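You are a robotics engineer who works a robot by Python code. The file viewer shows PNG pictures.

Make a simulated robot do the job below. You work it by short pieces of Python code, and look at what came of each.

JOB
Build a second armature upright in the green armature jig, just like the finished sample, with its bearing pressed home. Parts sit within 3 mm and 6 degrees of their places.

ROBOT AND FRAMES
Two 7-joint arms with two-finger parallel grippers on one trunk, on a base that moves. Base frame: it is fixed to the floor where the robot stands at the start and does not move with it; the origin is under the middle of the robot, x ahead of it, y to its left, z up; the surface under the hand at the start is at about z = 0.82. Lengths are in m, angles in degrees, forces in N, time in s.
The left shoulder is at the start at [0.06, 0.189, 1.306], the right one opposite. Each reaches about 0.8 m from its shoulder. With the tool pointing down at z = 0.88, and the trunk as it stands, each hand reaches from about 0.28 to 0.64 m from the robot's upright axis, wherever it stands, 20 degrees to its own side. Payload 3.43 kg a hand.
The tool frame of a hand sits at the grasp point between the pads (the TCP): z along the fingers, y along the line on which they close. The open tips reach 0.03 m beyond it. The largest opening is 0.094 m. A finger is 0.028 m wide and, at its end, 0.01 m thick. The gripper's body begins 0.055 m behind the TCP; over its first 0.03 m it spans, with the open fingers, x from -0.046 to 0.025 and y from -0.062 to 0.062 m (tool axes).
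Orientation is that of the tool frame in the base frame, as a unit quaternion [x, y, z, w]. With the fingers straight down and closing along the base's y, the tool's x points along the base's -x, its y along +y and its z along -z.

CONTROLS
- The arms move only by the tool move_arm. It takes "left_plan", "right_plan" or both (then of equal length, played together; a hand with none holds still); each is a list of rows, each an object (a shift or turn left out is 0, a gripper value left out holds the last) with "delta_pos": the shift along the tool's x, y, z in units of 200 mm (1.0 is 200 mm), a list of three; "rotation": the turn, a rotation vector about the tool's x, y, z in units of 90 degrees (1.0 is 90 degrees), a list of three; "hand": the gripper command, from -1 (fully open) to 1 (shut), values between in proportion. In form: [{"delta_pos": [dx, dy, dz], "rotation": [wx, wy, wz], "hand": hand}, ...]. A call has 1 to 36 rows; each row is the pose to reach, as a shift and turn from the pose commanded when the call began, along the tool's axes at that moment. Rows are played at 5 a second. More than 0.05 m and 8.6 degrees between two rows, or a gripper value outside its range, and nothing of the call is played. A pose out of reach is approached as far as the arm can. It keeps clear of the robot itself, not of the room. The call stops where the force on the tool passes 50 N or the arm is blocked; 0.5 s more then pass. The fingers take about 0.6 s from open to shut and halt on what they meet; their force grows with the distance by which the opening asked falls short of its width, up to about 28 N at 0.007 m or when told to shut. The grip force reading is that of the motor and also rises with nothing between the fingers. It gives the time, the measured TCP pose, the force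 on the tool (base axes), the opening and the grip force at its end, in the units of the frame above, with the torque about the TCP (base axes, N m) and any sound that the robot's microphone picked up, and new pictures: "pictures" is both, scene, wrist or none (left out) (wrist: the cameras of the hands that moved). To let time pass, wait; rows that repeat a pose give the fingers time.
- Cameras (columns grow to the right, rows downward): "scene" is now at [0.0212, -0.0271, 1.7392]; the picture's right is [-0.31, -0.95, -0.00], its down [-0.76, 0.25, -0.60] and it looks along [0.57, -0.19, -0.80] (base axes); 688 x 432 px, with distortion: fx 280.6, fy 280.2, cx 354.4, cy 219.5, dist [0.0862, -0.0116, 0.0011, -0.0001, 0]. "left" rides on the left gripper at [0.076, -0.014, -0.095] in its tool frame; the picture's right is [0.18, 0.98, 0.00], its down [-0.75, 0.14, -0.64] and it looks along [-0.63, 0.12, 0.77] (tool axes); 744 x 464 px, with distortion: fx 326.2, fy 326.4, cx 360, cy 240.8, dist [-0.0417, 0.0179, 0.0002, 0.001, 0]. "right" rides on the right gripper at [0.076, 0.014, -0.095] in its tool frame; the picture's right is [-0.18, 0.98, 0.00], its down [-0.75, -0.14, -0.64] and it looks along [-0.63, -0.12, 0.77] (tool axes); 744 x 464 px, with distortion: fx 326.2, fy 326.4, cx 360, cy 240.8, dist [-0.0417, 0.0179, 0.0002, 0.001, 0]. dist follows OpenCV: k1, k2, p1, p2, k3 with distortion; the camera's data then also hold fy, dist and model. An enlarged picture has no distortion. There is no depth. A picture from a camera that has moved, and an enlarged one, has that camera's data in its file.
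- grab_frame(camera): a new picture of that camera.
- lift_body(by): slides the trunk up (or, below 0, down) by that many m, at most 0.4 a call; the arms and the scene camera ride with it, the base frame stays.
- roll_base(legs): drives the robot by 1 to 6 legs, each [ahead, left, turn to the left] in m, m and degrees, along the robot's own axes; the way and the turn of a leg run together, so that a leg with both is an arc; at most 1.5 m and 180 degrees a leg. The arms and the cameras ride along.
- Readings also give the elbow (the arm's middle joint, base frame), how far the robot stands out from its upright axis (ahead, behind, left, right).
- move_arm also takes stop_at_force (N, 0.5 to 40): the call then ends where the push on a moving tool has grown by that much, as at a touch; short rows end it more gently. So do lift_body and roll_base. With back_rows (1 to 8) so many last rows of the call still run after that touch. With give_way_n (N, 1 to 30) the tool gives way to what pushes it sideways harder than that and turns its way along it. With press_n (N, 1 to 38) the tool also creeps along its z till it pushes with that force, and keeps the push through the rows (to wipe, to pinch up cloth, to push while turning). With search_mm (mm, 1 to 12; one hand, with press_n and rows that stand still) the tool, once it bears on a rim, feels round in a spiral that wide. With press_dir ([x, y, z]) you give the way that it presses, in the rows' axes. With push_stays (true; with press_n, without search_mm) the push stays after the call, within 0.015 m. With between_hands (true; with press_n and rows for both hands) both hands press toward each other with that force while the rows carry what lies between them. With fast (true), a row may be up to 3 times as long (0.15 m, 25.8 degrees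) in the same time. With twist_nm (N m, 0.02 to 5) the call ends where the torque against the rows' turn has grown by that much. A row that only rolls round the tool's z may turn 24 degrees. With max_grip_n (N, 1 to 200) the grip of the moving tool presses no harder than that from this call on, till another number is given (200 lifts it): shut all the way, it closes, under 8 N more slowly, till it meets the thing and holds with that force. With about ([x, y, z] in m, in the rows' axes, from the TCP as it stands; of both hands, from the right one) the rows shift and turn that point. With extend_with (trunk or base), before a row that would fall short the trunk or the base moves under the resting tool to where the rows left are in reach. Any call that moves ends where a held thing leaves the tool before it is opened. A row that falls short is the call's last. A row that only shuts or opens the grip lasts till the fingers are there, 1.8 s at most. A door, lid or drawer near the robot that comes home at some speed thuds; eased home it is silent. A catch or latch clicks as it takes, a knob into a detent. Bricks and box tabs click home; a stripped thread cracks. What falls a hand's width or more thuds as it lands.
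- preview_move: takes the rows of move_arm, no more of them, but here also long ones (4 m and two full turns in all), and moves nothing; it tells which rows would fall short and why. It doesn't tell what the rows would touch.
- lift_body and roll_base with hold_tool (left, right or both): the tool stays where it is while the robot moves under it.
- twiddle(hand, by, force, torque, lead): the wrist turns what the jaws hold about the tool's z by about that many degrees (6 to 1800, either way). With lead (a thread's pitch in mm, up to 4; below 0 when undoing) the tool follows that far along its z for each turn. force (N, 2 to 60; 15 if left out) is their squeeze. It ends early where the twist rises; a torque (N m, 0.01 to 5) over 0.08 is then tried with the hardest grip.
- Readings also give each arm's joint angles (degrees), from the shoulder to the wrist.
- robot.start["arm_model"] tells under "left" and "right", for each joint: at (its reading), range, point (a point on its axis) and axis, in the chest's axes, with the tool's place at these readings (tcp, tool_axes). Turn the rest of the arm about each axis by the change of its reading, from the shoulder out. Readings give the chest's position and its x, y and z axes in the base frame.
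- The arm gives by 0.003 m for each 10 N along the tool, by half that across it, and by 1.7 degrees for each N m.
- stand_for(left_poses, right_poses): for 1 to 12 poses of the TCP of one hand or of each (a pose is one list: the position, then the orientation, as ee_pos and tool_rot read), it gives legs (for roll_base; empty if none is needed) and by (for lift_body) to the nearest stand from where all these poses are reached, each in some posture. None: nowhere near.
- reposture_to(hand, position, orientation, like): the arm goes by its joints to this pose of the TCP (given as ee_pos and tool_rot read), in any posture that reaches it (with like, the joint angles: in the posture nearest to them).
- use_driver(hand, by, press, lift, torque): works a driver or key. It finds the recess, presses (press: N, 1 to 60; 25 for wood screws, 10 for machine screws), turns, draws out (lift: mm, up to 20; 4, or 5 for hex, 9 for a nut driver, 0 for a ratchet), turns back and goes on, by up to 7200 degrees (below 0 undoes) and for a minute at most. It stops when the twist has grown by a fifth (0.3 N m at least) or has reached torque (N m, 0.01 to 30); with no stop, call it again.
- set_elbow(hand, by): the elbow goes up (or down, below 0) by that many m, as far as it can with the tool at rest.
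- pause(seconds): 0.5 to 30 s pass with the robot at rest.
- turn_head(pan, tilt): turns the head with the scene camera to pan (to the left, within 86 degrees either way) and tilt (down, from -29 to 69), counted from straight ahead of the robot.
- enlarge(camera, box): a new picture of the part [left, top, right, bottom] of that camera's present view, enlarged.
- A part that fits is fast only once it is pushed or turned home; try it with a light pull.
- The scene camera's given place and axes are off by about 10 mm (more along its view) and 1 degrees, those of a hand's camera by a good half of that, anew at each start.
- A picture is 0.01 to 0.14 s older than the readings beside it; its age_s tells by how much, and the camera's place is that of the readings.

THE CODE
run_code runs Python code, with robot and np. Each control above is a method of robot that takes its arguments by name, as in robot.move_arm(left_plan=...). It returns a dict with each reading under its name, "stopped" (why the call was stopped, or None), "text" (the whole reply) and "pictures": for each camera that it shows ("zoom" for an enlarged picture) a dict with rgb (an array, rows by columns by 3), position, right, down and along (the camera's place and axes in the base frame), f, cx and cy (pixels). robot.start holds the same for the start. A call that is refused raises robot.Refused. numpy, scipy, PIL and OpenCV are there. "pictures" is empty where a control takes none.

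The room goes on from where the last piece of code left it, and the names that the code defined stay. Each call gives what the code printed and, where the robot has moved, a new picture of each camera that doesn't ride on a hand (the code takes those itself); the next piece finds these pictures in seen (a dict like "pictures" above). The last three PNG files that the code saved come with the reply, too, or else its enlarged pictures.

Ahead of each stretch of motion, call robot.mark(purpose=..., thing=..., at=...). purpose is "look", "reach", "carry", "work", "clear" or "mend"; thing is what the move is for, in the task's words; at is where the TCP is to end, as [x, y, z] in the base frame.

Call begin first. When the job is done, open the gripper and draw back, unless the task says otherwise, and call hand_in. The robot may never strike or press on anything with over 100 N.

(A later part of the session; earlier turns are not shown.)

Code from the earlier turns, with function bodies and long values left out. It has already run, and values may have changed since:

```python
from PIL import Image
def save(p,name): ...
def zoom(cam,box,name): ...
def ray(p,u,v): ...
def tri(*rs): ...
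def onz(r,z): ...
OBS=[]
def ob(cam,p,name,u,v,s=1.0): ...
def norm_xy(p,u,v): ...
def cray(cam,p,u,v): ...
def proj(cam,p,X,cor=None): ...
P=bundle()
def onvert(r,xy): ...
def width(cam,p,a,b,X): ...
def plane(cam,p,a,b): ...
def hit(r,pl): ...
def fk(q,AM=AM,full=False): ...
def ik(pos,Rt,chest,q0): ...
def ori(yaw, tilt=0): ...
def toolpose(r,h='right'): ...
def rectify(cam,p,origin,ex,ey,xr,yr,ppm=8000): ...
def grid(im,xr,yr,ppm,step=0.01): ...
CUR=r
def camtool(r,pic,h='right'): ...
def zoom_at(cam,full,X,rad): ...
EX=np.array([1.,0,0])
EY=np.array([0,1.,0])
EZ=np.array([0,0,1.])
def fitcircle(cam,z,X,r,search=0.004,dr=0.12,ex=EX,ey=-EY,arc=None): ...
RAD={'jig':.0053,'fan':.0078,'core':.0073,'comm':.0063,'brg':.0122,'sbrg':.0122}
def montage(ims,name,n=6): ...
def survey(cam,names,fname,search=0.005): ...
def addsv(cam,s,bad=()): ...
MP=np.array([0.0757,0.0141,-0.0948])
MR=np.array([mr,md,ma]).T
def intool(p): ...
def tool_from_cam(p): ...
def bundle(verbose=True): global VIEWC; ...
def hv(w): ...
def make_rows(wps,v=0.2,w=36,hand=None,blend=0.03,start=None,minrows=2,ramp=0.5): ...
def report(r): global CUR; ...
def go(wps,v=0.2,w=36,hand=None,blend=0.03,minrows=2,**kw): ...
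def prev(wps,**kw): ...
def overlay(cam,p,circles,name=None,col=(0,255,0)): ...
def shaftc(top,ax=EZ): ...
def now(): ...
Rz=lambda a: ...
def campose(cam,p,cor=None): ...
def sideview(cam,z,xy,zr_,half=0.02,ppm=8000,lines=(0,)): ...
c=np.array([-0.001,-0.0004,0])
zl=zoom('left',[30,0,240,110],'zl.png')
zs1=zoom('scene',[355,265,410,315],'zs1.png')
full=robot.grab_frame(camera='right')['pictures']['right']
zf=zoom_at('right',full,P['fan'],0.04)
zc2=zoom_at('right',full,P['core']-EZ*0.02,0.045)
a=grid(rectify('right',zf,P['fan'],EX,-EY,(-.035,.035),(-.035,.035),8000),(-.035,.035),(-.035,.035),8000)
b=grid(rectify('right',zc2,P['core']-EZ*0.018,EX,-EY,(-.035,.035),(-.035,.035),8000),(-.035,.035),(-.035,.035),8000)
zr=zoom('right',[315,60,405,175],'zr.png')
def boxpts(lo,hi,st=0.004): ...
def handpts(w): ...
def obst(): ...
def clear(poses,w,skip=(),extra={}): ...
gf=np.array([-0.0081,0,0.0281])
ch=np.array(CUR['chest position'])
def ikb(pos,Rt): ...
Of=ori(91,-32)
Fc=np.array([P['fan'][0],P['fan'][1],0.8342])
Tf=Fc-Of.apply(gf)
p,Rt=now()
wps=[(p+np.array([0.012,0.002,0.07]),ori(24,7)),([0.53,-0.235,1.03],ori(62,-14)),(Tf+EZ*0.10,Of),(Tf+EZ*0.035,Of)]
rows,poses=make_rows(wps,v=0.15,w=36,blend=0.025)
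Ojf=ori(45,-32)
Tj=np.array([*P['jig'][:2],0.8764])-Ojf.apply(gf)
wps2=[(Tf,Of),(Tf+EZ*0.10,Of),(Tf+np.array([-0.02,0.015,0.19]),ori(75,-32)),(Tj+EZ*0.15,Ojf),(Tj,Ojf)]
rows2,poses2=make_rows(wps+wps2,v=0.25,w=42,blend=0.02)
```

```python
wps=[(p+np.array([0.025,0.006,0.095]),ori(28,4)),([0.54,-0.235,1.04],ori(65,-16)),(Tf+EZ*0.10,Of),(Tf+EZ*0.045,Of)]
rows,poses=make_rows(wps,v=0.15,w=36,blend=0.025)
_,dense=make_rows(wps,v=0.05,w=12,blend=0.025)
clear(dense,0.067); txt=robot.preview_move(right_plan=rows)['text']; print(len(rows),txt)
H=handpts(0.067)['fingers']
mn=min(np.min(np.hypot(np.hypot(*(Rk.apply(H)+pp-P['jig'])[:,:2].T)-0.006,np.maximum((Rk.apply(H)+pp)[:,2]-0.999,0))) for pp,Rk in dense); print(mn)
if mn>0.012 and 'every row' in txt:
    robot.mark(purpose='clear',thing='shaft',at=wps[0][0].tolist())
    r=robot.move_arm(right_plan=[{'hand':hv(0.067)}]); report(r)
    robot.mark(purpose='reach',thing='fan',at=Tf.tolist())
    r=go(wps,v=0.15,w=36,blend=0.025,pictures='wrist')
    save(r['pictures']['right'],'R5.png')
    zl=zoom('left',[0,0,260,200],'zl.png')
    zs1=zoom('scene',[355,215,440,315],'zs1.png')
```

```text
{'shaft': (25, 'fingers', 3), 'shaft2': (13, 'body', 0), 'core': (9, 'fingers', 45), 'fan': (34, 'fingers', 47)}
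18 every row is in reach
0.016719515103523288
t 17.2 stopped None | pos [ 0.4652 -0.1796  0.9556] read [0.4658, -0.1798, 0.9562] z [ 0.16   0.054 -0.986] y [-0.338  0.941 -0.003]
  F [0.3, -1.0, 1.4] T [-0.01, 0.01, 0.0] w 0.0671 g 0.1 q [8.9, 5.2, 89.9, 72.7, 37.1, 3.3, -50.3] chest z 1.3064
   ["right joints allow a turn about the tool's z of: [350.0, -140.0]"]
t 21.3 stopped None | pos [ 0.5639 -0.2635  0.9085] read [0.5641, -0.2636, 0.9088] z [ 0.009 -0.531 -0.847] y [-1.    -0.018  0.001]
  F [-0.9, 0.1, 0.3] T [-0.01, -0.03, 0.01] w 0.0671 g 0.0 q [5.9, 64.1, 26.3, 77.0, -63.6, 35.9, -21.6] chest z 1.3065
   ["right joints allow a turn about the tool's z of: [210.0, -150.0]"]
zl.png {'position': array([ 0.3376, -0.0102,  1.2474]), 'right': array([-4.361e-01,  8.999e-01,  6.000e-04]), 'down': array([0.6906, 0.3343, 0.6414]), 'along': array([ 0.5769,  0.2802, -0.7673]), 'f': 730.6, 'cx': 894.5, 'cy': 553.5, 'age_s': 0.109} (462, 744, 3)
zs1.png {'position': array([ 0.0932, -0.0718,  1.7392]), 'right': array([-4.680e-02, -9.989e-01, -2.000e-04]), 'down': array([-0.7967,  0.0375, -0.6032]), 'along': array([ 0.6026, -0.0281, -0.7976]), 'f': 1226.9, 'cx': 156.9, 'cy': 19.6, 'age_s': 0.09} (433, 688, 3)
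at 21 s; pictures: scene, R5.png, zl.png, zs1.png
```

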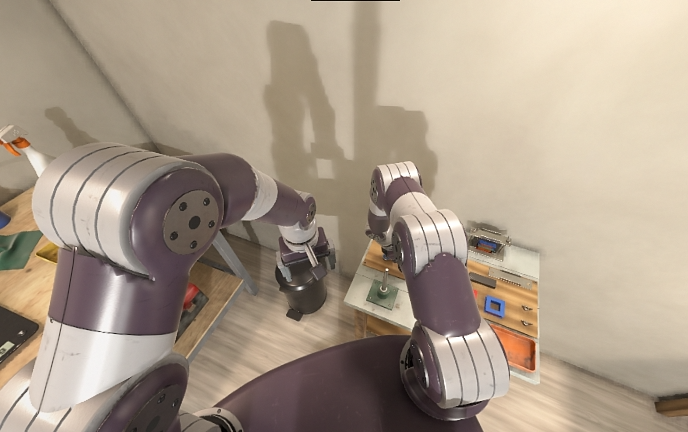

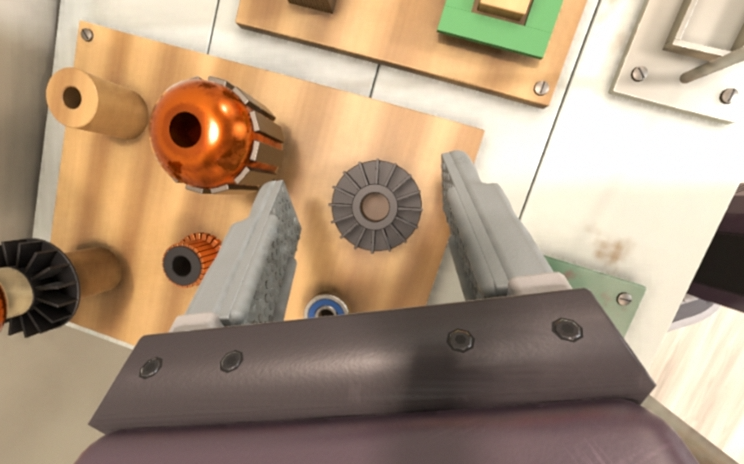

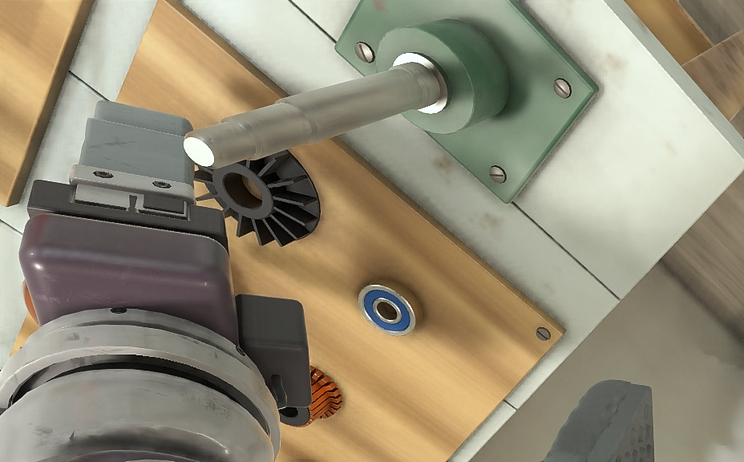

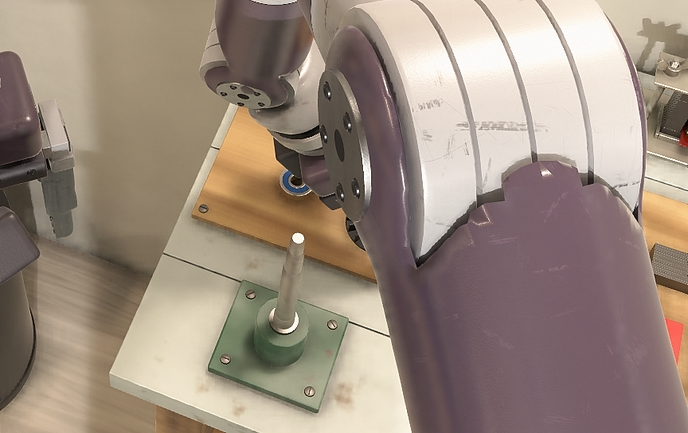

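```python
P['tip']=np.array([*P['jig'][:2],0.999]); RAD['tip']=0.0038
addsv('right',survey('right',['js_nr','fan','core','comm','b2s','bs_fr','ws_fl','ws_nl'],'m.png',0.004))
addsv('left',survey('left',['tip','js_fr','js_nl','js_fl','brg','bs_nl','fan'],'m1.png',0.004))
addsv('scene',survey('scene',['tip','js_nr','js_nl','js_fl','js_fr','bs_nl'],'m2.png',0.004))
bundle()
```

```text
right js_nr [-1.2  0.1] r 3.78
right fan [-1.6 -0.6] r 7.88
right core [-0.6 -0.5] r 7.33
right comm [-0.4 -0.4] r 6.38
right b2s [-0.7 -0.4] r 3.73
right bs_fr [-0.7 -0.4] r 3.76
right ws_fl [-1.1 -0.4] r 3.76
right ws_nl [-0.3 -0.1] r 4.16
left tip [ 0.8 -1. ] r 3.84
left js_fr [-0.3  0.4] r 3.76
left js_nl [-0.3  0.4] r 3.74
left js_fl [-0.2  0.4] r 3.73
left brg [-0.4  0.5] r 12.01
left bs_nl [-0.3  0.5] r 3.76
left fan [-0.3  0.6] r 8.33
scene tip [ 1.  -0.4] r 3.87
scene js_nr [-0.3 -0. ] r 4.14
scene js_nl [-0.  -0.2] r 3.73
scene js_fl [-0.1 -0.1] r 3.73
scene js_fr [-0.1 -0. ] r 3.78
scene bs_nl [-0.5 -0.1] r 4.22
scene [ 6.   8.4 -6.3] [ 0.55 -0.78 -0.52] sd [2.3 2.1 1.5] [0.12 0.13 0.1 ]
left [-1.3 -9.4  0.6] [-0.21 -0.41  0.04] sd [0.9 1.1 1.1] [0.12 0.11 0.11]
right [-0.2  0.9 -2.2] [ 0.38 -0.75 -0.49] sd [0.2 0.4 0.8] [0.08 0.08 0.08]
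b2s [ 0.4619 -0.3261  0.8288] [0.4 0.4 0.9]
bc_nr [ 0.4957 -0.3078  0.8266] [1.3 1.2 2.5]
brg [ 0.6034 -0.2067  0.8361] [0.6 0.4 1. ]
bs_fr [ 0.7371 -0.4075  0.8289] [0.7 0.5 1. ]
bs_nl [ 0.5839 -0.1266  0.8289] [0.6 0.4 1. ]
collar0 [ 0.7189 -0.3534  0.8711] [1.1 0.7 1.5]
comm [ 0.6838 -0.2521  0.8523] [0.7 0.4 1. ]
core [ 0.6334 -0.3152  0.9017] [0.6 0.4 0.9]
fan [ 0.5633 -0.2716  0.8416] [0.5 0.3 0.9]
jig [ 0.464  -0.1792  0.8673] [0.5 0.3 1. ]
js_fl [ 0.5043 -0.16    0.8309] [0.5 0.4 1. ]
js_fr [ 0.4766 -0.2221  0.831 ] [0.5 0.3 1. ]
js_nl [ 0.4514 -0.1364  0.8308] [0.5 0.4 1. ]
js_nr [ 0.4236 -0.1984  0.8309] [0.5 0.4 0.9]
sbrg [ 0.7646 -0.2532  0.9924] [0.9 0.5 0.9]
stip [ 0.7657 -0.2534  0.9985] [0.9 0.5 0.9]
stud [ 0.3847 -0.3197  0.9131] [0.6 0.6 1.2]
tc_nl [ 0.4557 -0.0473  0.8016] [ 8.7  0.8 18.9]
tip [ 0.464  -0.1792  1.0019] [0.8 0.7 1.4]
tip0 [ 0.7188 -0.3534  1.0004] [3.3 1.4 2.9]
ws_fl [ 0.4081 -0.3262  0.8255] [0.5 0.4 1. ]
ws_nl [ 0.3649 -0.3066  0.8252] [0.5 0.4 1. ]
rms 0.42 finger [-0.24 -0.06 -0.26] [ 0.3 -1.5  0.9 -0.   0.2  0.7 -0.6 -2.7 -1.  -0.9  0.3  2.9  0.8  1.6]
left [ 0.2746 -0.0335  1.2473] [0.2 0.1 0.1] [-0.04  0.05  0.  ]
left [ 0.3376 -0.0102  1.2474] [-0.1  0.1 -0. ] [-0.   -0.04  0.  ]
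left [ 0.338  -0.01    1.2473] [-0.1 -0.   0. ] [ 0.   -0.02 -0.  ]
left [ 0.3381 -0.01    1.2473] [-0.1 -0.1 -0.2] [ 0.01 -0.03 -0.01]
left [ 0.339  -0.011   1.2472] [ 0.1 -0.2  0.1] [0.02 0.03 0.01]
right [ 0.2342 -0.2616  1.2404] [-0.2 -0.2 -0.4] [-0.02 -0.07  0.05]
right [ 0.3605 -0.2431  1.2405] [-0.1  0.1 -0.4] [-0.   -0.01 -0.05]
right [ 0.3728 -0.1953  1.0833] [-0.4  0.9  1. ] [-0.07  0.02 -0.01]
right [ 0.3744 -0.1962  1.0356] [ 0.  -0.2 -0.6] [ 0.02 -0.04  0.02]
right [ 0.55   -0.2773  1.0288] [-0.3  0.2  0.2] [ 0.    0.02 -0.03]
right [ 0.5995 -0.3074  1.0919] [ 0.2 -0.3  0.1] [ 0.02  0.02 -0.01]
right [ 0.6368 -0.3167  1.0333] [-0.1 -0.5 -0.1] [ 0.07 -0.02  0.01]
scene [ 0.0212 -0.0271  1.7392] [ 0.1 -0.  -0. ] [0.01 0.02 0.  ]
scene [ 0.0925 -0.072   1.7392] [-0. -0.  0.] [-0.01 -0.01 -0.01]
scene [ 0.0925 -0.0719  1.7391] [-0. -0. -0.] [ 0.01 -0.    0.  ]
scene [ 0.0932 -0.0718  1.7392] [-0.  0. -0.] [ 0.01 -0.    0.  ]
scene [ 0.0933 -0.0728  1.7392] [-0. -0.  0.] [ 0.   -0.01 -0.01]
scene [ 0.094  -0.0724  1.7392] [0.  0.  0.1] [-0.01  0.    0.01]
outliers []
at 21 s; pictures: m.png, m1.png, m2.png
```

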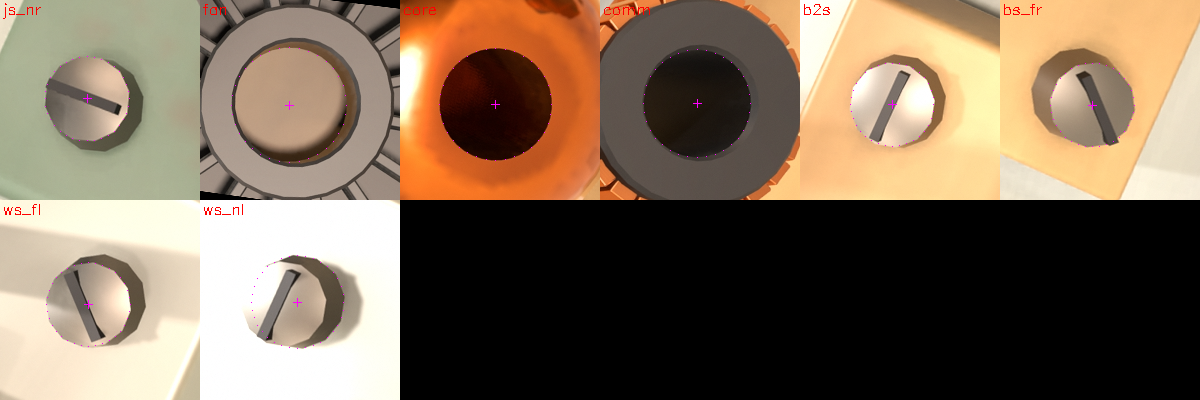

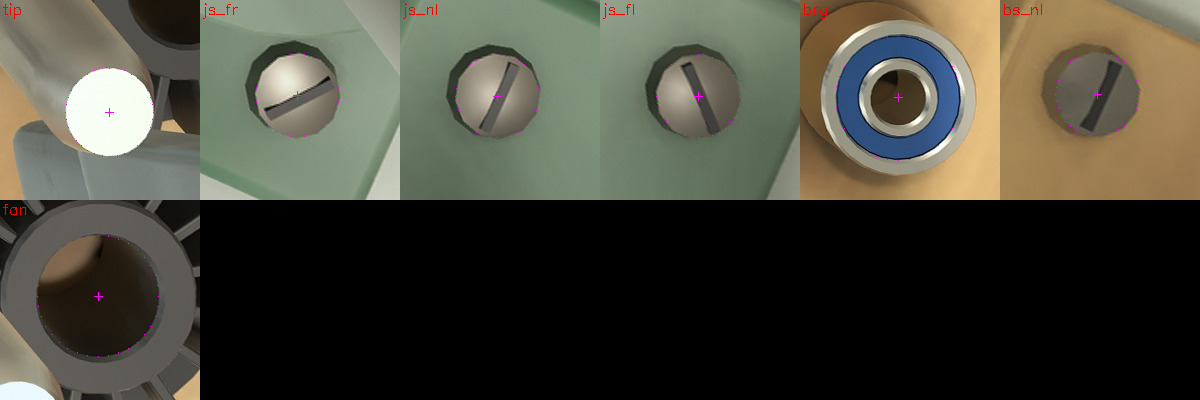

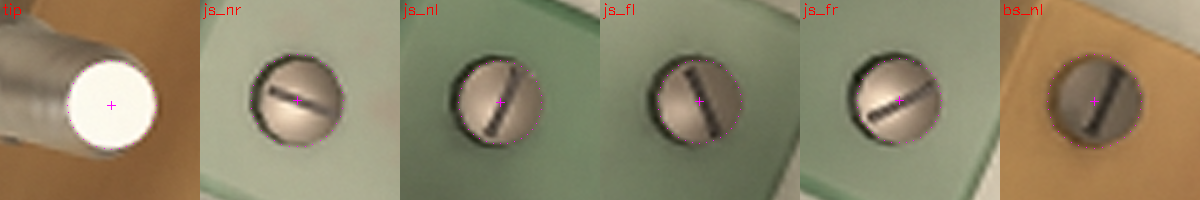

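```python
k=tuple(np.round(robot.grab_frame(camera='right')['pictures']['right']['position'],4))
OBS[:]=[o for o in OBS if not(o[0]=='right' and tuple(np.round(o[1]['position'],4))==k and o[2] in('fan','ws_nl'))]
bundle(False)
full=robot.grab_frame(camera='right')['pictures']['right']
zf=zoom_at('right',full,P['fan'],0.035)
Xc,rr,uv,v=fitcircle('right',zf,P['fan'],0.013,0.003,0.06); print('hub',Xc,rr,P['fan'])
Xd,rr,uv,v2=fitcircle('right',zf,P['fan']-EZ*0.012,0.0275,0.003,0.05); print('disc',Xd,rr)
zco=zoom_at('right',full,P['core']-EZ*0.02,0.04)
b=grid(rectify('right',zco,np.array([*P['core'][:2],0.886]),EX,-EY,(-.035,.035),(-.035,.035),8000),(-.035,.035),(-.035,.035),8000)
Image.fromarray(b).save('top.png')
Fc=np.array([Xc[0],Xc[1],0.8337]); Tf=Fc-Of.apply(gf)
r=go([(Tf,Of)],v=0.06,pictures='wrist')
save(r['pictures']['right'],'R6.png')
zl=zoom('left',[20,20,160,140],'zl.png')
print(Tf)
```

```text
scene [ 5.8  8.3 -6.2] [ 0.54 -0.77 -0.52] sd [2.3 2.1 1.5] [0.12 0.13 0.1 ]
left [-1.3 -9.4  0.9] [-0.2  -0.41  0.03] sd [0.9 1.1 1.1] [0.12 0.11 0.11]
right [-0.1  0.9 -1.9] [ 0.38 -0.79 -0.5 ] sd [0.2 0.4 0.8] [0.08 0.08 0.08]
rms 0.38 finger [-0.26 -0.12 -0.2 ] [ 0.2 -1.5  0.8 -0.   0.2  0.6 -0.5 -2.7 -1.  -0.9  0.3  2.9  0.6  1.6]
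outliers []
hub [ 0.56387161 -0.27169563  0.84100029] 0.01300925 [ 0.56379161 -0.27173113  0.84100029]
disc [ 0.56385636 -0.27172113  0.82900029] 0.028031124999999997
t 22.9 stopped None | pos [ 0.5646 -0.2619  0.868 ] read [0.5656, -0.2616, 0.8681] z [ 0.023 -0.539 -0.842] y [-1.    -0.013 -0.02 ]
  F [-4.0, -2.0, 20.5] T [-0.29, -0.75, -0.09] w 0.0664 g 0.1 q [5.5, 72.4, 26.1, 69.3, -65.4, 36.0, -18.8] chest z 1.307
   ["right joints allow a turn about the tool's z of: [210.0, -150.0]"]
zl.png {'position': array([ 0.335 , -0.0105,  1.2477]), 'right': array([-0.4362,  0.8999, -0.0023]), 'down': array([0.6885, 0.3354, 0.6431]), 'along': array([ 0.5794,  0.279 , -0.7659]), 'f': 1213.4, 'cx': 1401.0, 'cy': 843.1, 'age_s': 0.087} (462, 744, 3)
[ 0.56373161 -0.26367531  0.8618225 ]
at 23 s; pictures: scene, top.png, R6.png, zl.png
```

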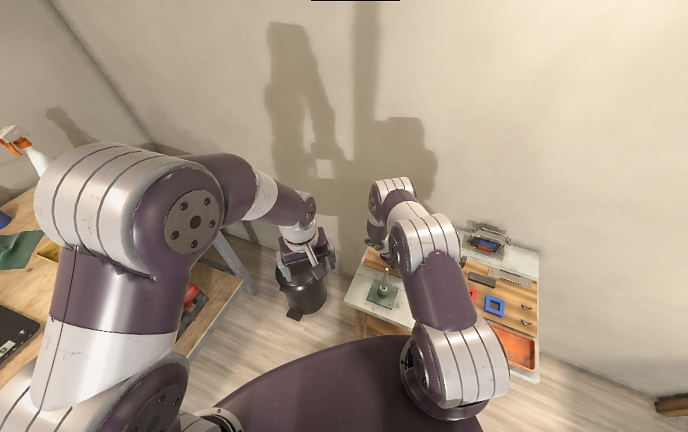

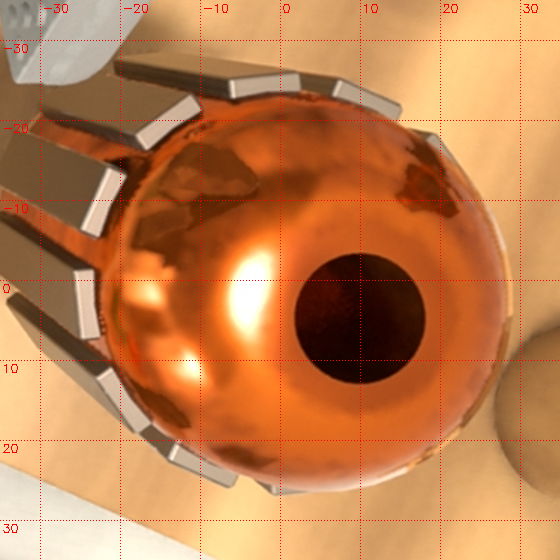

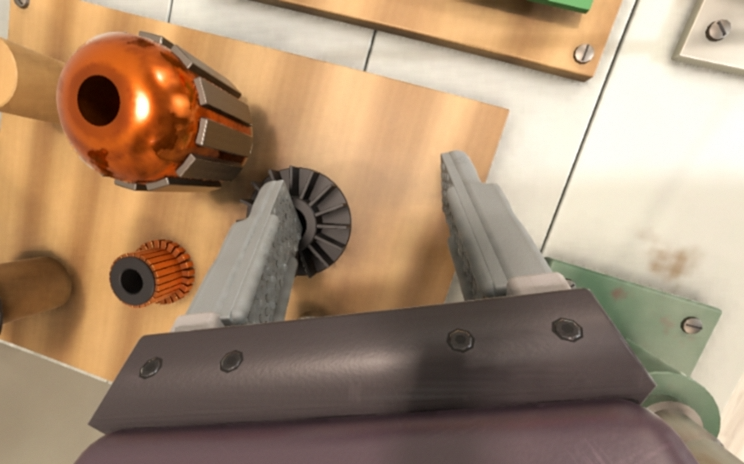

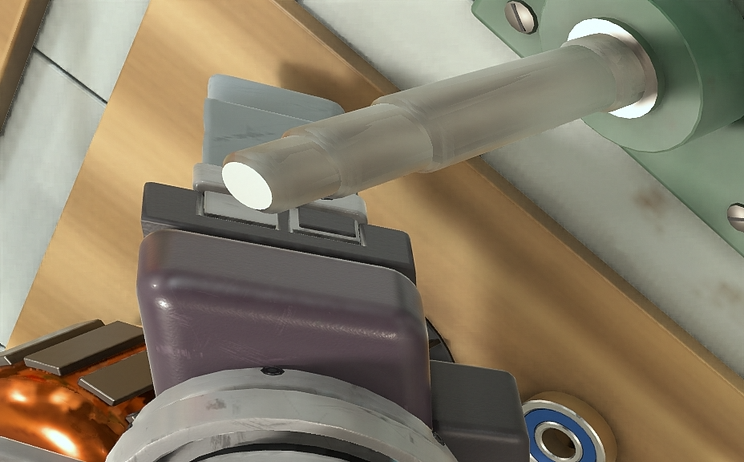

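```python
print(r['text'])
s=survey('right',['js_nr','core','comm','b2s','ws_fl'],'m.png',0.008)
zf=zoom('right',[200,130,400,320],'zf.png')
s=survey('left',['tip','js_fr','js_nl','brg'],'m1.png',0.006)
p0=np.array([0.5639,-0.2635,0.9085])
rows,poses=make_rows([(Tf,Of)],v=0.06,start=(p0,Of))
for a,b in zip(rows,poses): print(np.round(a['delta_pos'],4),np.round(a['rotation'],4),b[0].round(4))
```

```text
time: 22.9
left_ee_pos: [0.4047, 0.0228, 1.1536]
left_tool_rot: [-0.133, 0.991, -0.001, 0.001]
left_wrist_force: [-1.0, 0.3, -0.1]
left_torque: [0.01, 0.01, -0.02]
left_gripper_width: 0.094
left_grasp_force: 0.1
left_joint angles: [-35.6, 18.8, 18.4, 108.6, 0.1, 34.2, 35.5]
left_elbow: [0.2359, 0.0836, 1.5606]
right_ee_pos: [0.5656, -0.2616, 0.8681]
right_tool_rot: [0.681, -0.676, 0.206, 0.19]
right_wrist_force: [-4.0, -2.0, 20.5]
right_torque: [-0.29, -0.75, -0.09]
right_gripper_width: 0.0664
right_grasp_force: 0.1
right_joint angles: [5.5, 72.4, 26.1, 69.3, -65.4, 36.0, -18.8]
right_elbow: [0.4694, -0.1685, 1.2986]
right joints allow a turn about the tool's z of: [210.0, -150.0]
trunk travel left (down, up): [-0.878, 0.112]
robot x, y, heading: [0.0626, -0.0522, 15.3]
stands out: [0.505, 0.248, 0.281, 0.372]
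chest position: [0.0641, -0.0515, 1.307]
chest axes: [[0.9648, 0.2629, 0.0008], [-0.2629, 0.9648, -0.0005], [-0.0009, 0.0003, 1.0]]
head pan, tilt: [-17.9, 52.8]
right js_nr [-0.4 -0. ] r 3.76
right core [ 0.3 -0.6] r 7.38
right comm [ 0.6 -0.2] r 6.37
right b2s [-0.4 -0.4] r 3.76
right ws_fl [-0.5 -0.4] r 3.76
zf.png {'position': array([ 0.5474, -0.275 ,  0.9883]), 'right': array([-0.9826,  0.1431, -0.1183]), 'down': array([0.1265, 0.9823, 0.1376]), 'along': array([ 0.1358,  0.1202, -0.9835]), 'f': 782.9, 'cx': 518.6, 'cy': 269.5, 'age_s': 0.099} (462, 744, 3)
left tip [ 0.3 -1. ] r 3.8
left js_fr [ 0.6 -1.1] r 3.75
left js_nl [ 0.4 -1.1] r 3.77
left brg [ 0.5 -1.1] r 12.07
[-0.0053  0.      0.0085] [-0. -0.  0.] [ 0.5639 -0.2635  0.9065]
[-0.0211  0.0001  0.034 ] [-0. -0.  0.] [ 0.5639 -0.2635  0.9005]
[-0.047   0.0003  0.0759] [-0. -0.  0.] [ 0.5638 -0.2636  0.8906]
[-0.0759  0.0005  0.1225] [-0. -0.  0.] [ 0.5638 -0.2636  0.8797]
[-0.1019  0.0007  0.1644] [-0. -0.  0.] [ 0.5638 -0.2636  0.8698]
[-0.1177  0.0008  0.1899] [-0. -0.  0.] [ 0.5637 -0.2637  0.8638]
[-0.1229  0.0009  0.1984] [-0. -0.  0.] [ 0.5637 -0.2637  0.8618]
at 23 s; pictures: m.png, zf.png, m1.png
```

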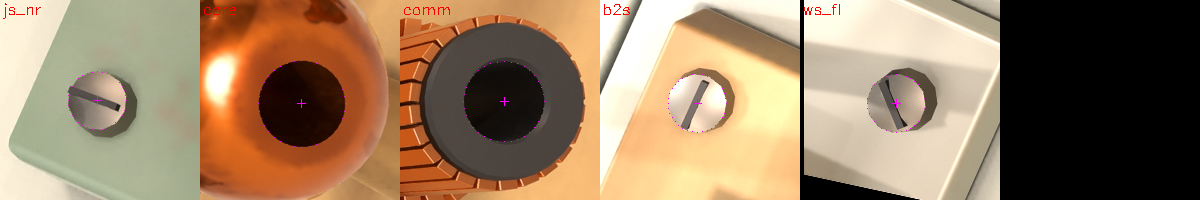

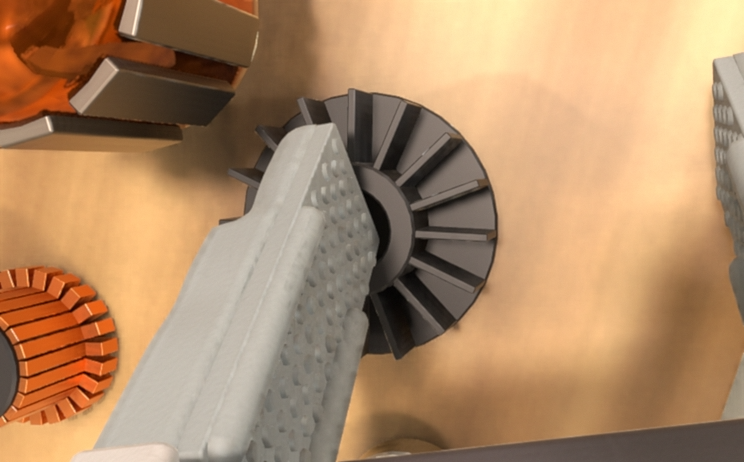

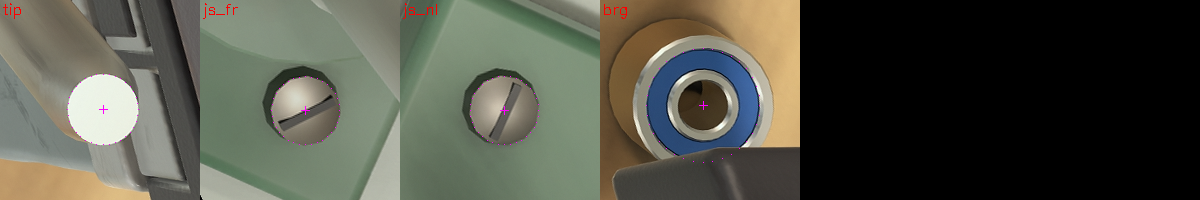

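```python
g0=onz(cray('right',zf,366,222),0.829); print(g0)
Xd,rr,uv,v2=fitcircle('right',zf,g0,0.028,0.004,0.02,arc=(90,250)); print('disc',Xd,rr)
b=grid(rectify('right',zf,np.array([*Xd[:2],0.841]),EX,-EY,(-.035,.035),(-.035,.035),8000),(-.035,.035),(-.035,.035),8000)
Image.fromarray(b).save('top.png')
OBS[:]=[(o[0],o[1],'fan_old')+tuple(o[3:]) if o[2]=='fan' else o for o in OBS]; P['fan_old']=P['fan'].copy()
P['fan']=np.array([Xd[0],Xd[1],0.841])
for yaw in [91,97,102,108,113.5,120]:
    O=ori(yaw,-32); T=np.array([*P['fan'][:2],0.8337])-O.apply(gf); print(yaw,ikb(T,O),end=' '); clear([(T+EZ*h,O) for h in (0,0.015,0.03,0.045,0.06)],0.067)
```

```text
[ 0.603  -0.2701  0.829 ]
disc [ 0.602588 -0.269298  0.829   ] 0.028024999999999998
91 (array([  7.,  80.,  18.,  62., -56.,  39., -32.]), np.float64(0.0)) {'core': (0, 'fingers', 0), 'comm': (11, 'fingers', 0), 'fan': (6, 'fingers', 0), 'board': (1, 'fingers', 0)}
97 (array([  7.,  78.,  21.,  64., -63.,  36., -30.]), np.float64(0.0)) {'core': (4, 'fingers', 0), 'comm': (13, 'fingers', 0), 'brg': (38, 'fingers', 0), 'fan': (6, 'fingers', 0), 'board': (1, 'fingers', 0)}
102 (array([  7.,  76.,  23.,  66., -70.,  34., -28.]), np.float64(0.0)) {'core': (8, 'fingers', 0), 'comm': (14, 'fingers', 0), 'brg': (35, 'fingers', 0), 'fan': (6, 'fingers', 0), 'board': (1, 'fingers', 0)}
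108 (array([  7.,  73.,  27.,  67., -78.,  32., -25.]), np.float64(0.0)) {'shaft': (33, 'body', 0), 'shaft2': (34, 'body', 1), 'core': (12, 'fingers', 0), 'comm': (16, 'fingers', 0), 'brg': (32, 'fingers', 0), 'fan': (6, 'fingers', 0), 'board': (1, 'fingers', 0)}
113.5 (array([  7.,  71.,  30.,  67., -86.,  31., -22.]), np.float64(0.0)) {'shaft': (27, 'body', 0), 'shaft2': (28, 'body', 1), 'core': (15, 'fingers', 0), 'comm': (18, 'fingers', 0), 'brg': (29, 'fingers', 0), 'fan': (6, 'fingers', 0), 'board': (1, 'fingers', 0)}
120 (array([  8.,  68.,  35.,  67., -96.,  29., -19.]), np.float64(0.0)) {'shaft': (26, 'body', 0), 'shaft2': (27, 'body', 1), 'core': (20, 'fingers', 0), 'comm': (18, 'fingers', 0), 'brg': (25, 'fingers', 0), 'fan': (6, 'fingers', 0), 'board': (1, 'fingers', 0)}
at 23 s; pictures: top.png
```

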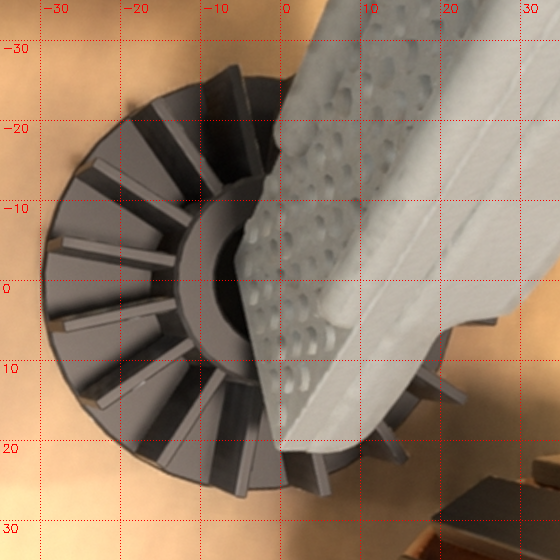

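```python
Of2=ori(113.5,-32); Tf2=np.array([*P['fan'][:2],0.8337])-Of2.apply(gf)
wps=[(Tf+EZ*0.03,Of),((Tf*0.6+Tf2*0.4)+EZ*0.036,ori(106,-32)),(Tf2+EZ*0.026,Of2)]
rows,poses=make_rows(wps,v=0.07,w=30,blend=0.008,start=(Tf,Of))
_,dense=make_rows(wps,v=0.07/3,w=10,blend=0.008,start=(Tf,Of))
clear(dense[8:],0.067)
robot.mark(purpose='mend',thing='fan',at=Tf2.tolist())
r=robot.move_arm(right_plan=rows,pictures='wrist'); report(r)
full=r['pictures']['right']; save(full,'R7.png')
zf=zoom_at('right',full,P['fan'],0.038)
Xc,rr,uv,v1=fitcircle('right',zf,P['fan'],0.013,0.006,0.04); print('hub',Xc,rr,P['fan'])
Xd,rr,uv,v2=fitcircle('right',zf,P['fan']-EZ*0.012,0.028,0.006,0.03); print('disc',Xd,rr)
montage([v1,v2],'m3.png',2)
```

```text
{'shaft': (20, 'body', 5), 'shaft2': (16, 'body', 6), 'core': (7, 'fingers', 1), 'comm': (23, 'fingers', 13), 'fan': (15, 'fingers', 13), 'board': (27, 'fingers', 13)}
t 25.1 stopped None | pos [ 0.5993 -0.2613  0.8879] read [0.5993, -0.2612, 0.8878] z [ 0.211 -0.486 -0.848] y [-0.917 -0.398  0.   ]
  F [0.1, -0.4, -0.5] T [0.0, 0.01, 0.04] w 0.0669 g 0.1 q [6.8, 65.2, 31.3, 72.0, -86.1, 30.8, -22.0] chest z 1.3062
   ["right joints allow a turn about the tool's z of: [230.0, -160.0]"]
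hub [ 0.600148  -0.2694835  0.841    ] 0.0130585 [ 0.602588 -0.269298  0.841   ]
disc [ 0.600196 -0.269612  0.829   ] 0.028308
at 25 s; pictures: scene, R7.png, m3.png
```

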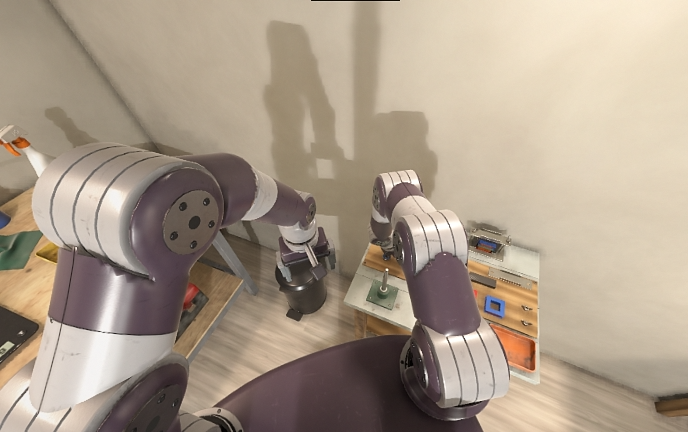

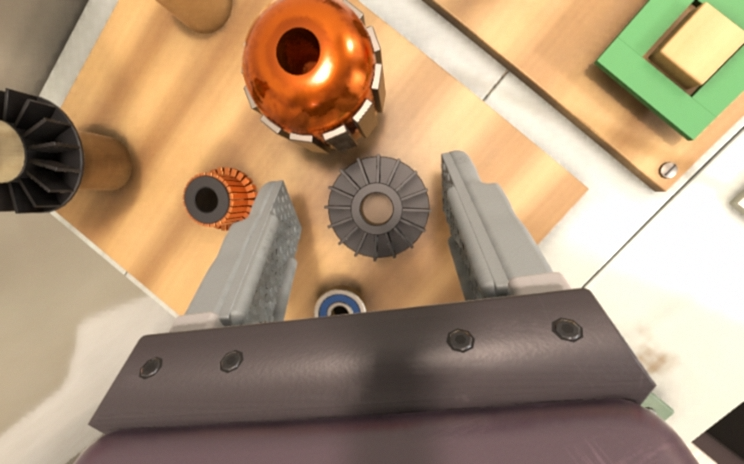

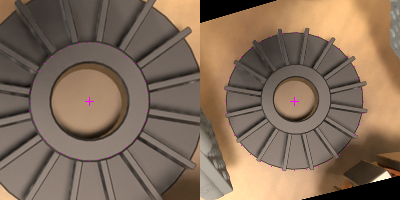

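```python
P['fan']=np.array([Xc[0],Xc[1],0.841])
Tf2=np.array([*P['fan'][:2],0.8335])-Of2.apply(gf)
robot.mark(purpose='reach',thing='fan',at=Tf2.tolist())
r=go([(Tf2,Of2)],v=0.025,stop_at_force=5,pictures='wrist')
full=r['pictures']['right']; save(full,'R7.png')
zf=zoom_at('right',full,P['fan'],0.038)
Xc,rr,uv,v1=fitcircle('right',zf,P['fan'],0.013,0.006,0.04); print('hub',Xc,rr,P['fan'])
pc,Rc=tool_from_cam(full); print('hub in tool',Rc.inv().apply(Xc-pc))
```

```text
t 27.0 stopped None | pos [ 0.5967 -0.2619  0.8604] read [0.5963, -0.2614, 0.8599] z [ 0.21  -0.486 -0.849] y [-0.919 -0.395 -0.001]
  F [-0.5, -2.6, 3.4] T [-0.05, 0.0, 0.02] w 0.0667 g 0.1 q [6.9, 70.2, 31.1, 67.6, -87.0, 30.8, -21.0] chest z 1.3062
   ["right joints allow a turn about the tool's z of: [230.0, -160.0]"]
hub [ 0.6002    -0.2697135  0.841    ] 0.012991750000000002 [ 0.600148  -0.2694835  0.841    ]
hub in tool [-3.76122166e-03  8.74205341e-05  2.11272287e-02]
at 27 s; pictures: scene, R7.png
```

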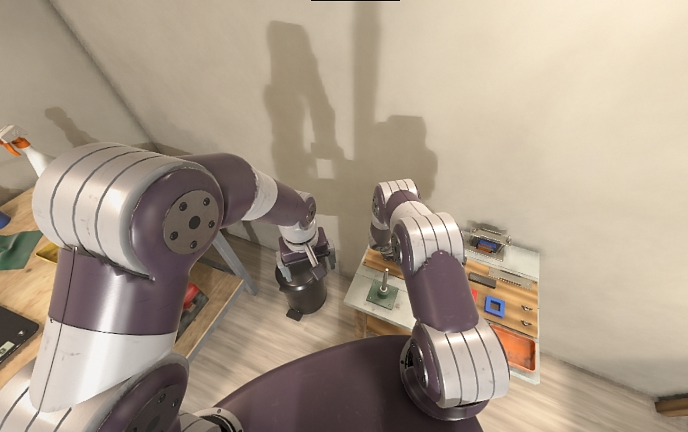

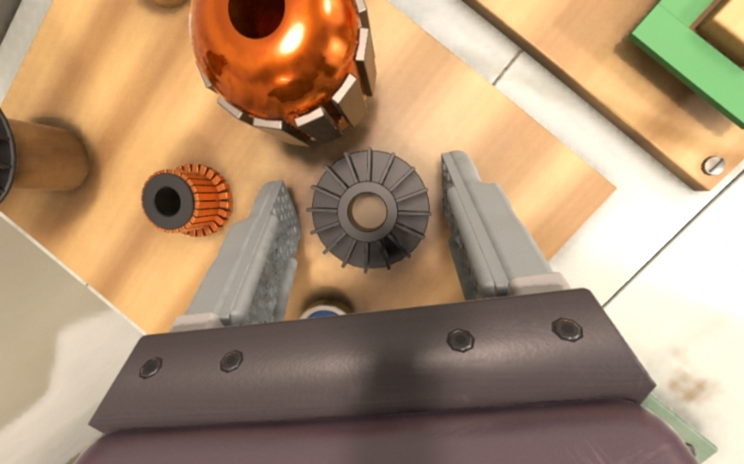

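```python
def rel(d,n=1,hand=None,rot=None,Rt=None):
    Rt=Rt or now()[1]; row={'delta_pos':[float(x) for x in Rt.inv().apply(np.array(d,float))/0.2]}
    if rot is not None: row['rotation']=[float(x) for x in Rt.inv().apply(np.array(rot,float))/90]
    if hand is not None: row['hand']=hand
    return [dict(row) for _ in range(n)]
r=robot.move_arm(right_plan=rel([0,0,0.0014],4,1.0),max_grip_n=20,pictures='wrist'); report(r)
full=r['pictures']['right']
zf0=zoom('right',[280,130,460,290],'zf.png')
pF,RF=now()
```

```text
t 27.9 stopped None | pos [ 0.5966 -0.2621  0.8621] read [0.5964, -0.2621, 0.862] z [ 0.216 -0.486 -0.847] y [-0.918 -0.397 -0.006]
  F [-0.4, 0.7, 0.8] T [0.02, 0.05, 0.0] w 0.0551 g 18.0 q [6.9, 69.8, 31.7, 67.6, -87.8, 30.8, -20.1] chest z 1.3062
   ["right joints allow a turn about the tool's z of: [230.0, -160.0]"]
zf.png {'position': array([ 0.5888, -0.2805,  0.9827]), 'right': array([-0.9637, -0.2468, -0.1021]), 'down': array([-0.2598,  0.9547,  0.1449]), 'along': array([ 0.0616,  0.1662, -0.9842]), 'f': 936.2, 'cx': 343.1, 'cy': 320.1, 'age_s': 0.084} (462, 744, 3)
at 28 s; pictures: scene, zf.png
```

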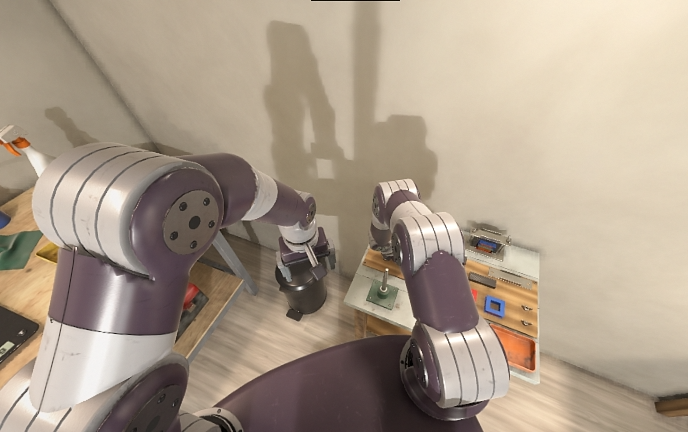

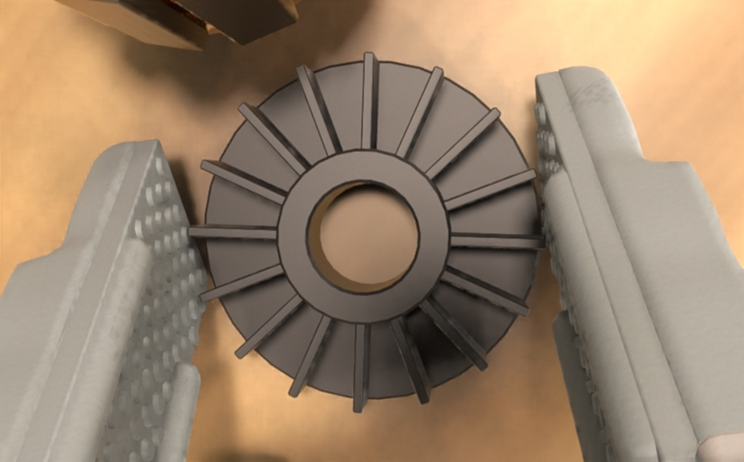

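```python
fb_t=RF.inv().apply(np.array([0.6002,-0.2697,0.827])-pF); ax_t=RF.inv().apply(EZ); print(fb_t,ax_t)
Ojf=Rz(-66)*RF; TIP=P['tip'].copy()
Th=TIP+EZ*0.010-Ojf.apply(fb_t)
wps=[(pF+np.array([-0.004,0.006,0.03]),None),(pF+np.array([-0.008,0.010,0.10]),Rz(-12)*RF),(pF+np.array([-0.04,0.025,0.205]),Rz(-35)*RF),(Th+EZ*0.02,Ojf),(Th,Ojf)]
rows,poses=make_rows(wps,v=0.13,w=30,blend=0.02,ramp=0.7)
ex={'lefthand':(np.array([0.41,0.023]),0.085,1.12,1.4)}
clear(poses,0.055,skip=['fan','board'],extra=ex)
for pp,Rk in poses: c=pp+Rk.apply(fb_t); print((c-TIP).round(3),end=' ')
txt=robot.preview_move(right_plan=rows)['text']; print(txt)
if 'every row' in txt:
    robot.mark(purpose='carry',thing='fan',at=(Th-EZ*0.14).tolist())
    r=robot.move_arm(right_plan=rows,pictures='wrist'); report(r)
    zf1=zoom('right',[280,130,460,290],'zf.png')
    zl=zoom('left',[0,0,240,150],'zl.png')
    zs1=zoom('scene',[355,245,415,310],'zs1.png')
```

```text
[-1.15327333e-02 -9.75218423e-05  3.42184632e-02] [ 0.53147758 -0.00555402 -0.84705415]
{'shaft': (21, 'body', 1), 'shaft2': (21, 'body', 2), 'core': (13, 'fingers', 0), 'comm': (27, 'fingers', 0), 'brg': (29, 'fingers', 0), 'lefthand': (25, 'body', 16)}
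[ 0.135 -0.09  -0.171] [ 0.134 -0.088 -0.161] [ 0.132 -0.085 -0.143] [ 0.13  -0.083 -0.119] [ 0.128 -0.082 -0.094] [ 0.124 -0.08  -0.069] [ 0.116 -0.077 -0.045] [ 0.108 -0.074 -0.021] [ 0.1   -0.07   0.003] [ 0.091 -0.065  0.023] [ 0.076 -0.055  0.03 ] [ 0.059 -0.043  0.03 ] [ 0.042 -0.031  0.03 ] [ 0.024 -0.018  0.03 ] [ 0.009 -0.007  0.029] [ 0.001 -0.001  0.023] [-0.     0.     0.014] [-0.    0.    0.01] every row is in reach
t 32.0 stopped None | pos [ 0.4698 -0.1729  1.0465] read [0.4695, -0.1724, 1.0465] z [-0.356 -0.392 -0.848] y [-0.738  0.675 -0.002]
  F [0.4, -0.5, 0.0] T [0.0, -0.02, -0.01] w 0.0551 g 17.0 q [-3.5, 41.3, 23.1, 95.1, -19.5, 50.7, -12.3] chest z 1.3062
   ["right joints allow a turn about the tool's z of: [180.0, -160.0]"]
zf.png {'position': array([ 0.4502, -0.174 ,  1.167 ]), 'right': array([-0.6208,  0.7777, -0.0997]), 'down': array([0.7639, 0.6286, 0.1461]), 'along': array([ 0.1762,  0.0146, -0.9842]), 'f': 936.2, 'cx': 343.1, 'cy': 320.1, 'age_s': 0.089} (462, 744, 3)
zl.png {'position': array([ 0.3367, -0.0108,  1.2467]), 'right': array([-4.371e-01,  8.995e-01, -7.000e-04]), 'down': array([0.6895, 0.3355, 0.6418]), 'along': array([ 0.5776,  0.28  , -0.7668]), 'f': 968.3, 'cx': 1100.9, 'cy': 733.6, 'age_s': 0.111} (462, 744, 3)
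zs1.png {'position': array([ 0.0928, -0.0713,  1.7392]), 'right': array([-4.680e-02, -9.989e-01,  1.000e-04]), 'down': array([-0.7965,  0.0373, -0.6035]), 'along': array([ 0.6028, -0.0283, -0.7974]), 'f': 1887.5, 'cx': 139.0, 'cy': -170.9, 'age_s': 0.092} (433, 688, 3)
at 32 s; pictures: scene, zf.png, zl.png, zs1.png
```

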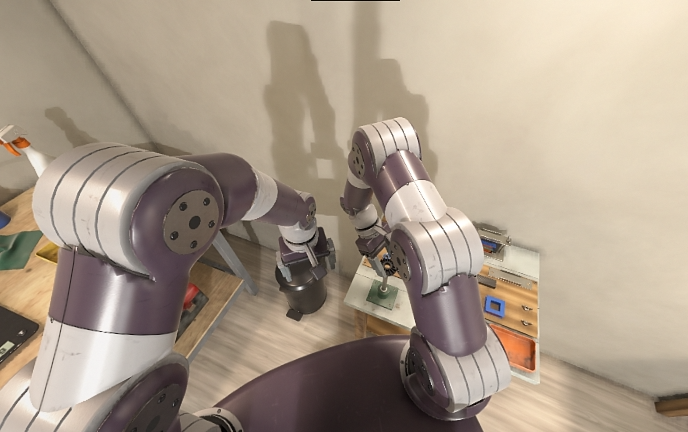

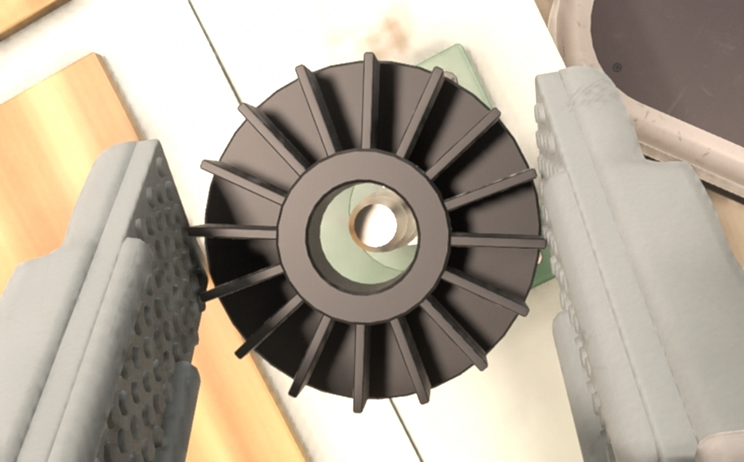

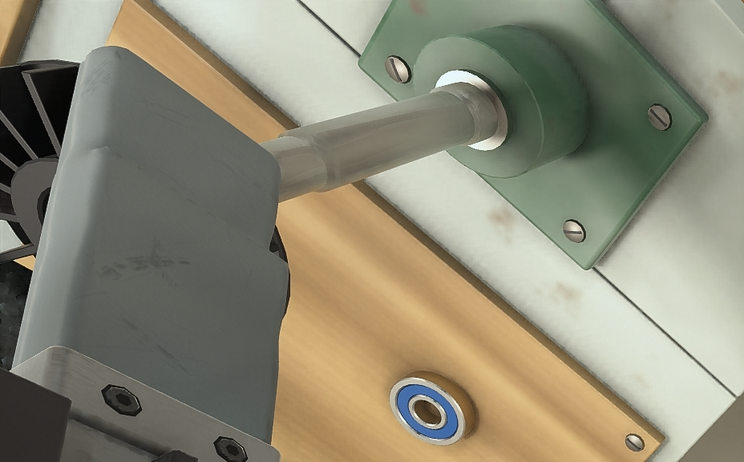

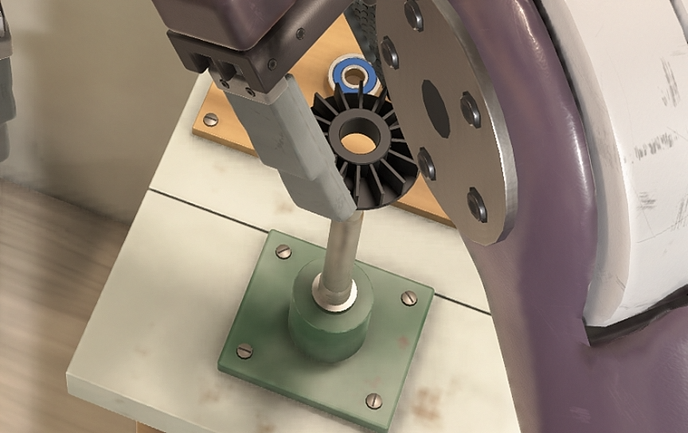

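```python
pc,Rc=tool_from_cam(zf1); zb0=(pc+Rc.apply(fb_t))[2]
hub,rr,_,v1=fitcircle('right',zf1,onz(cray('right',zf1,363.5,237),zb0+0.014),0.013,0.001,0.04)
tp,r2,_,v2=fitcircle('right',zf1,onz(cray('right',zf1,377,226),TIP[2]),0.0038,0.0008,0.05)
print(hub,rr,tp,r2,'axis',Rc.apply(ax_t))
c=np.r_[(tp-hub)[:2],0]; print('shift',c)
p,Rt=now(); zb0=(p+Rt.apply(fb_t))[2]
if np.linalg.norm(c)<0.003:
    r=go([(p+c-EZ*0.008,None),(p+c-EZ*(zb0-0.893),None)],v=0.025,blend=0.002,stop_at_force=6,pictures='wrist')
    zf2=zoom('right',[280,130,460,290],'zf.png')
    zl=zoom('left',[0,0,240,150],'zl.png')
    zs1=zoom('scene',[355,260,410,312],'zs1.png')
```

```text
[ 0.4650075 -0.1794385  1.0254   ] 0.01311825 [ 0.4641769 -0.1799877  1.0016   ] 0.0038375500000000003 axis [ 0.00147532 -0.00341945  0.99999307]
shift [-0.0008306 -0.0005492  0.       ]
t 37.6 stopped None | pos [ 0.4693 -0.1745  0.9293] read [0.4695, -0.1746, 0.9288] z [-0.357 -0.393 -0.847] y [-0.738  0.675 -0.002]
  F [0.6, -0.2, -0.2] T [0.02, 0.02, 0.02] w 0.0551 g 17.6 q [-3.4, 62.5, 21.9, 84.5, -22.9, 41.9, -7.6] chest z 1.3074
   ["right joints allow a turn about the tool's z of: [180.0, -160.0]"]
zf.png {'position': array([ 0.4493, -0.1748,  1.0503]), 'right': array([-0.6206,  0.7777, -0.1004]), 'down': array([0.7643, 0.6285, 0.1443]), 'along': array([ 0.1753,  0.0128, -0.9844]), 'f': 936.2, 'cx': 343.1, 'cy': 320.1, 'age_s': 0.089} (462, 744, 3)
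zl.png {'position': array([ 0.3367, -0.0109,  1.2467]), 'right': array([-4.370e-01,  8.995e-01, -6.000e-04]), 'down': array([0.6895, 0.3355, 0.6418]), 'along': array([ 0.5775,  0.2801, -0.7669]), 'f': 968.3, 'cx': 1100.9, 'cy': 733.6, 'age_s': 0.111} (462, 744, 3)
zs1.png {'position': array([ 0.093 , -0.0714,  1.741 ]), 'right': array([-0.0469, -0.9989,  0.    ]), 'down': array([-0.7966,  0.0373, -0.6034]), 'along': array([ 0.6027, -0.0283, -0.7975]), 'f': 2365.1, 'cx': 108.4, 'cy': -340.0, 'age_s': 0.092} (433, 688, 3)
at 38 s; pictures: scene, zf.png, zl.png, zs1.png
```

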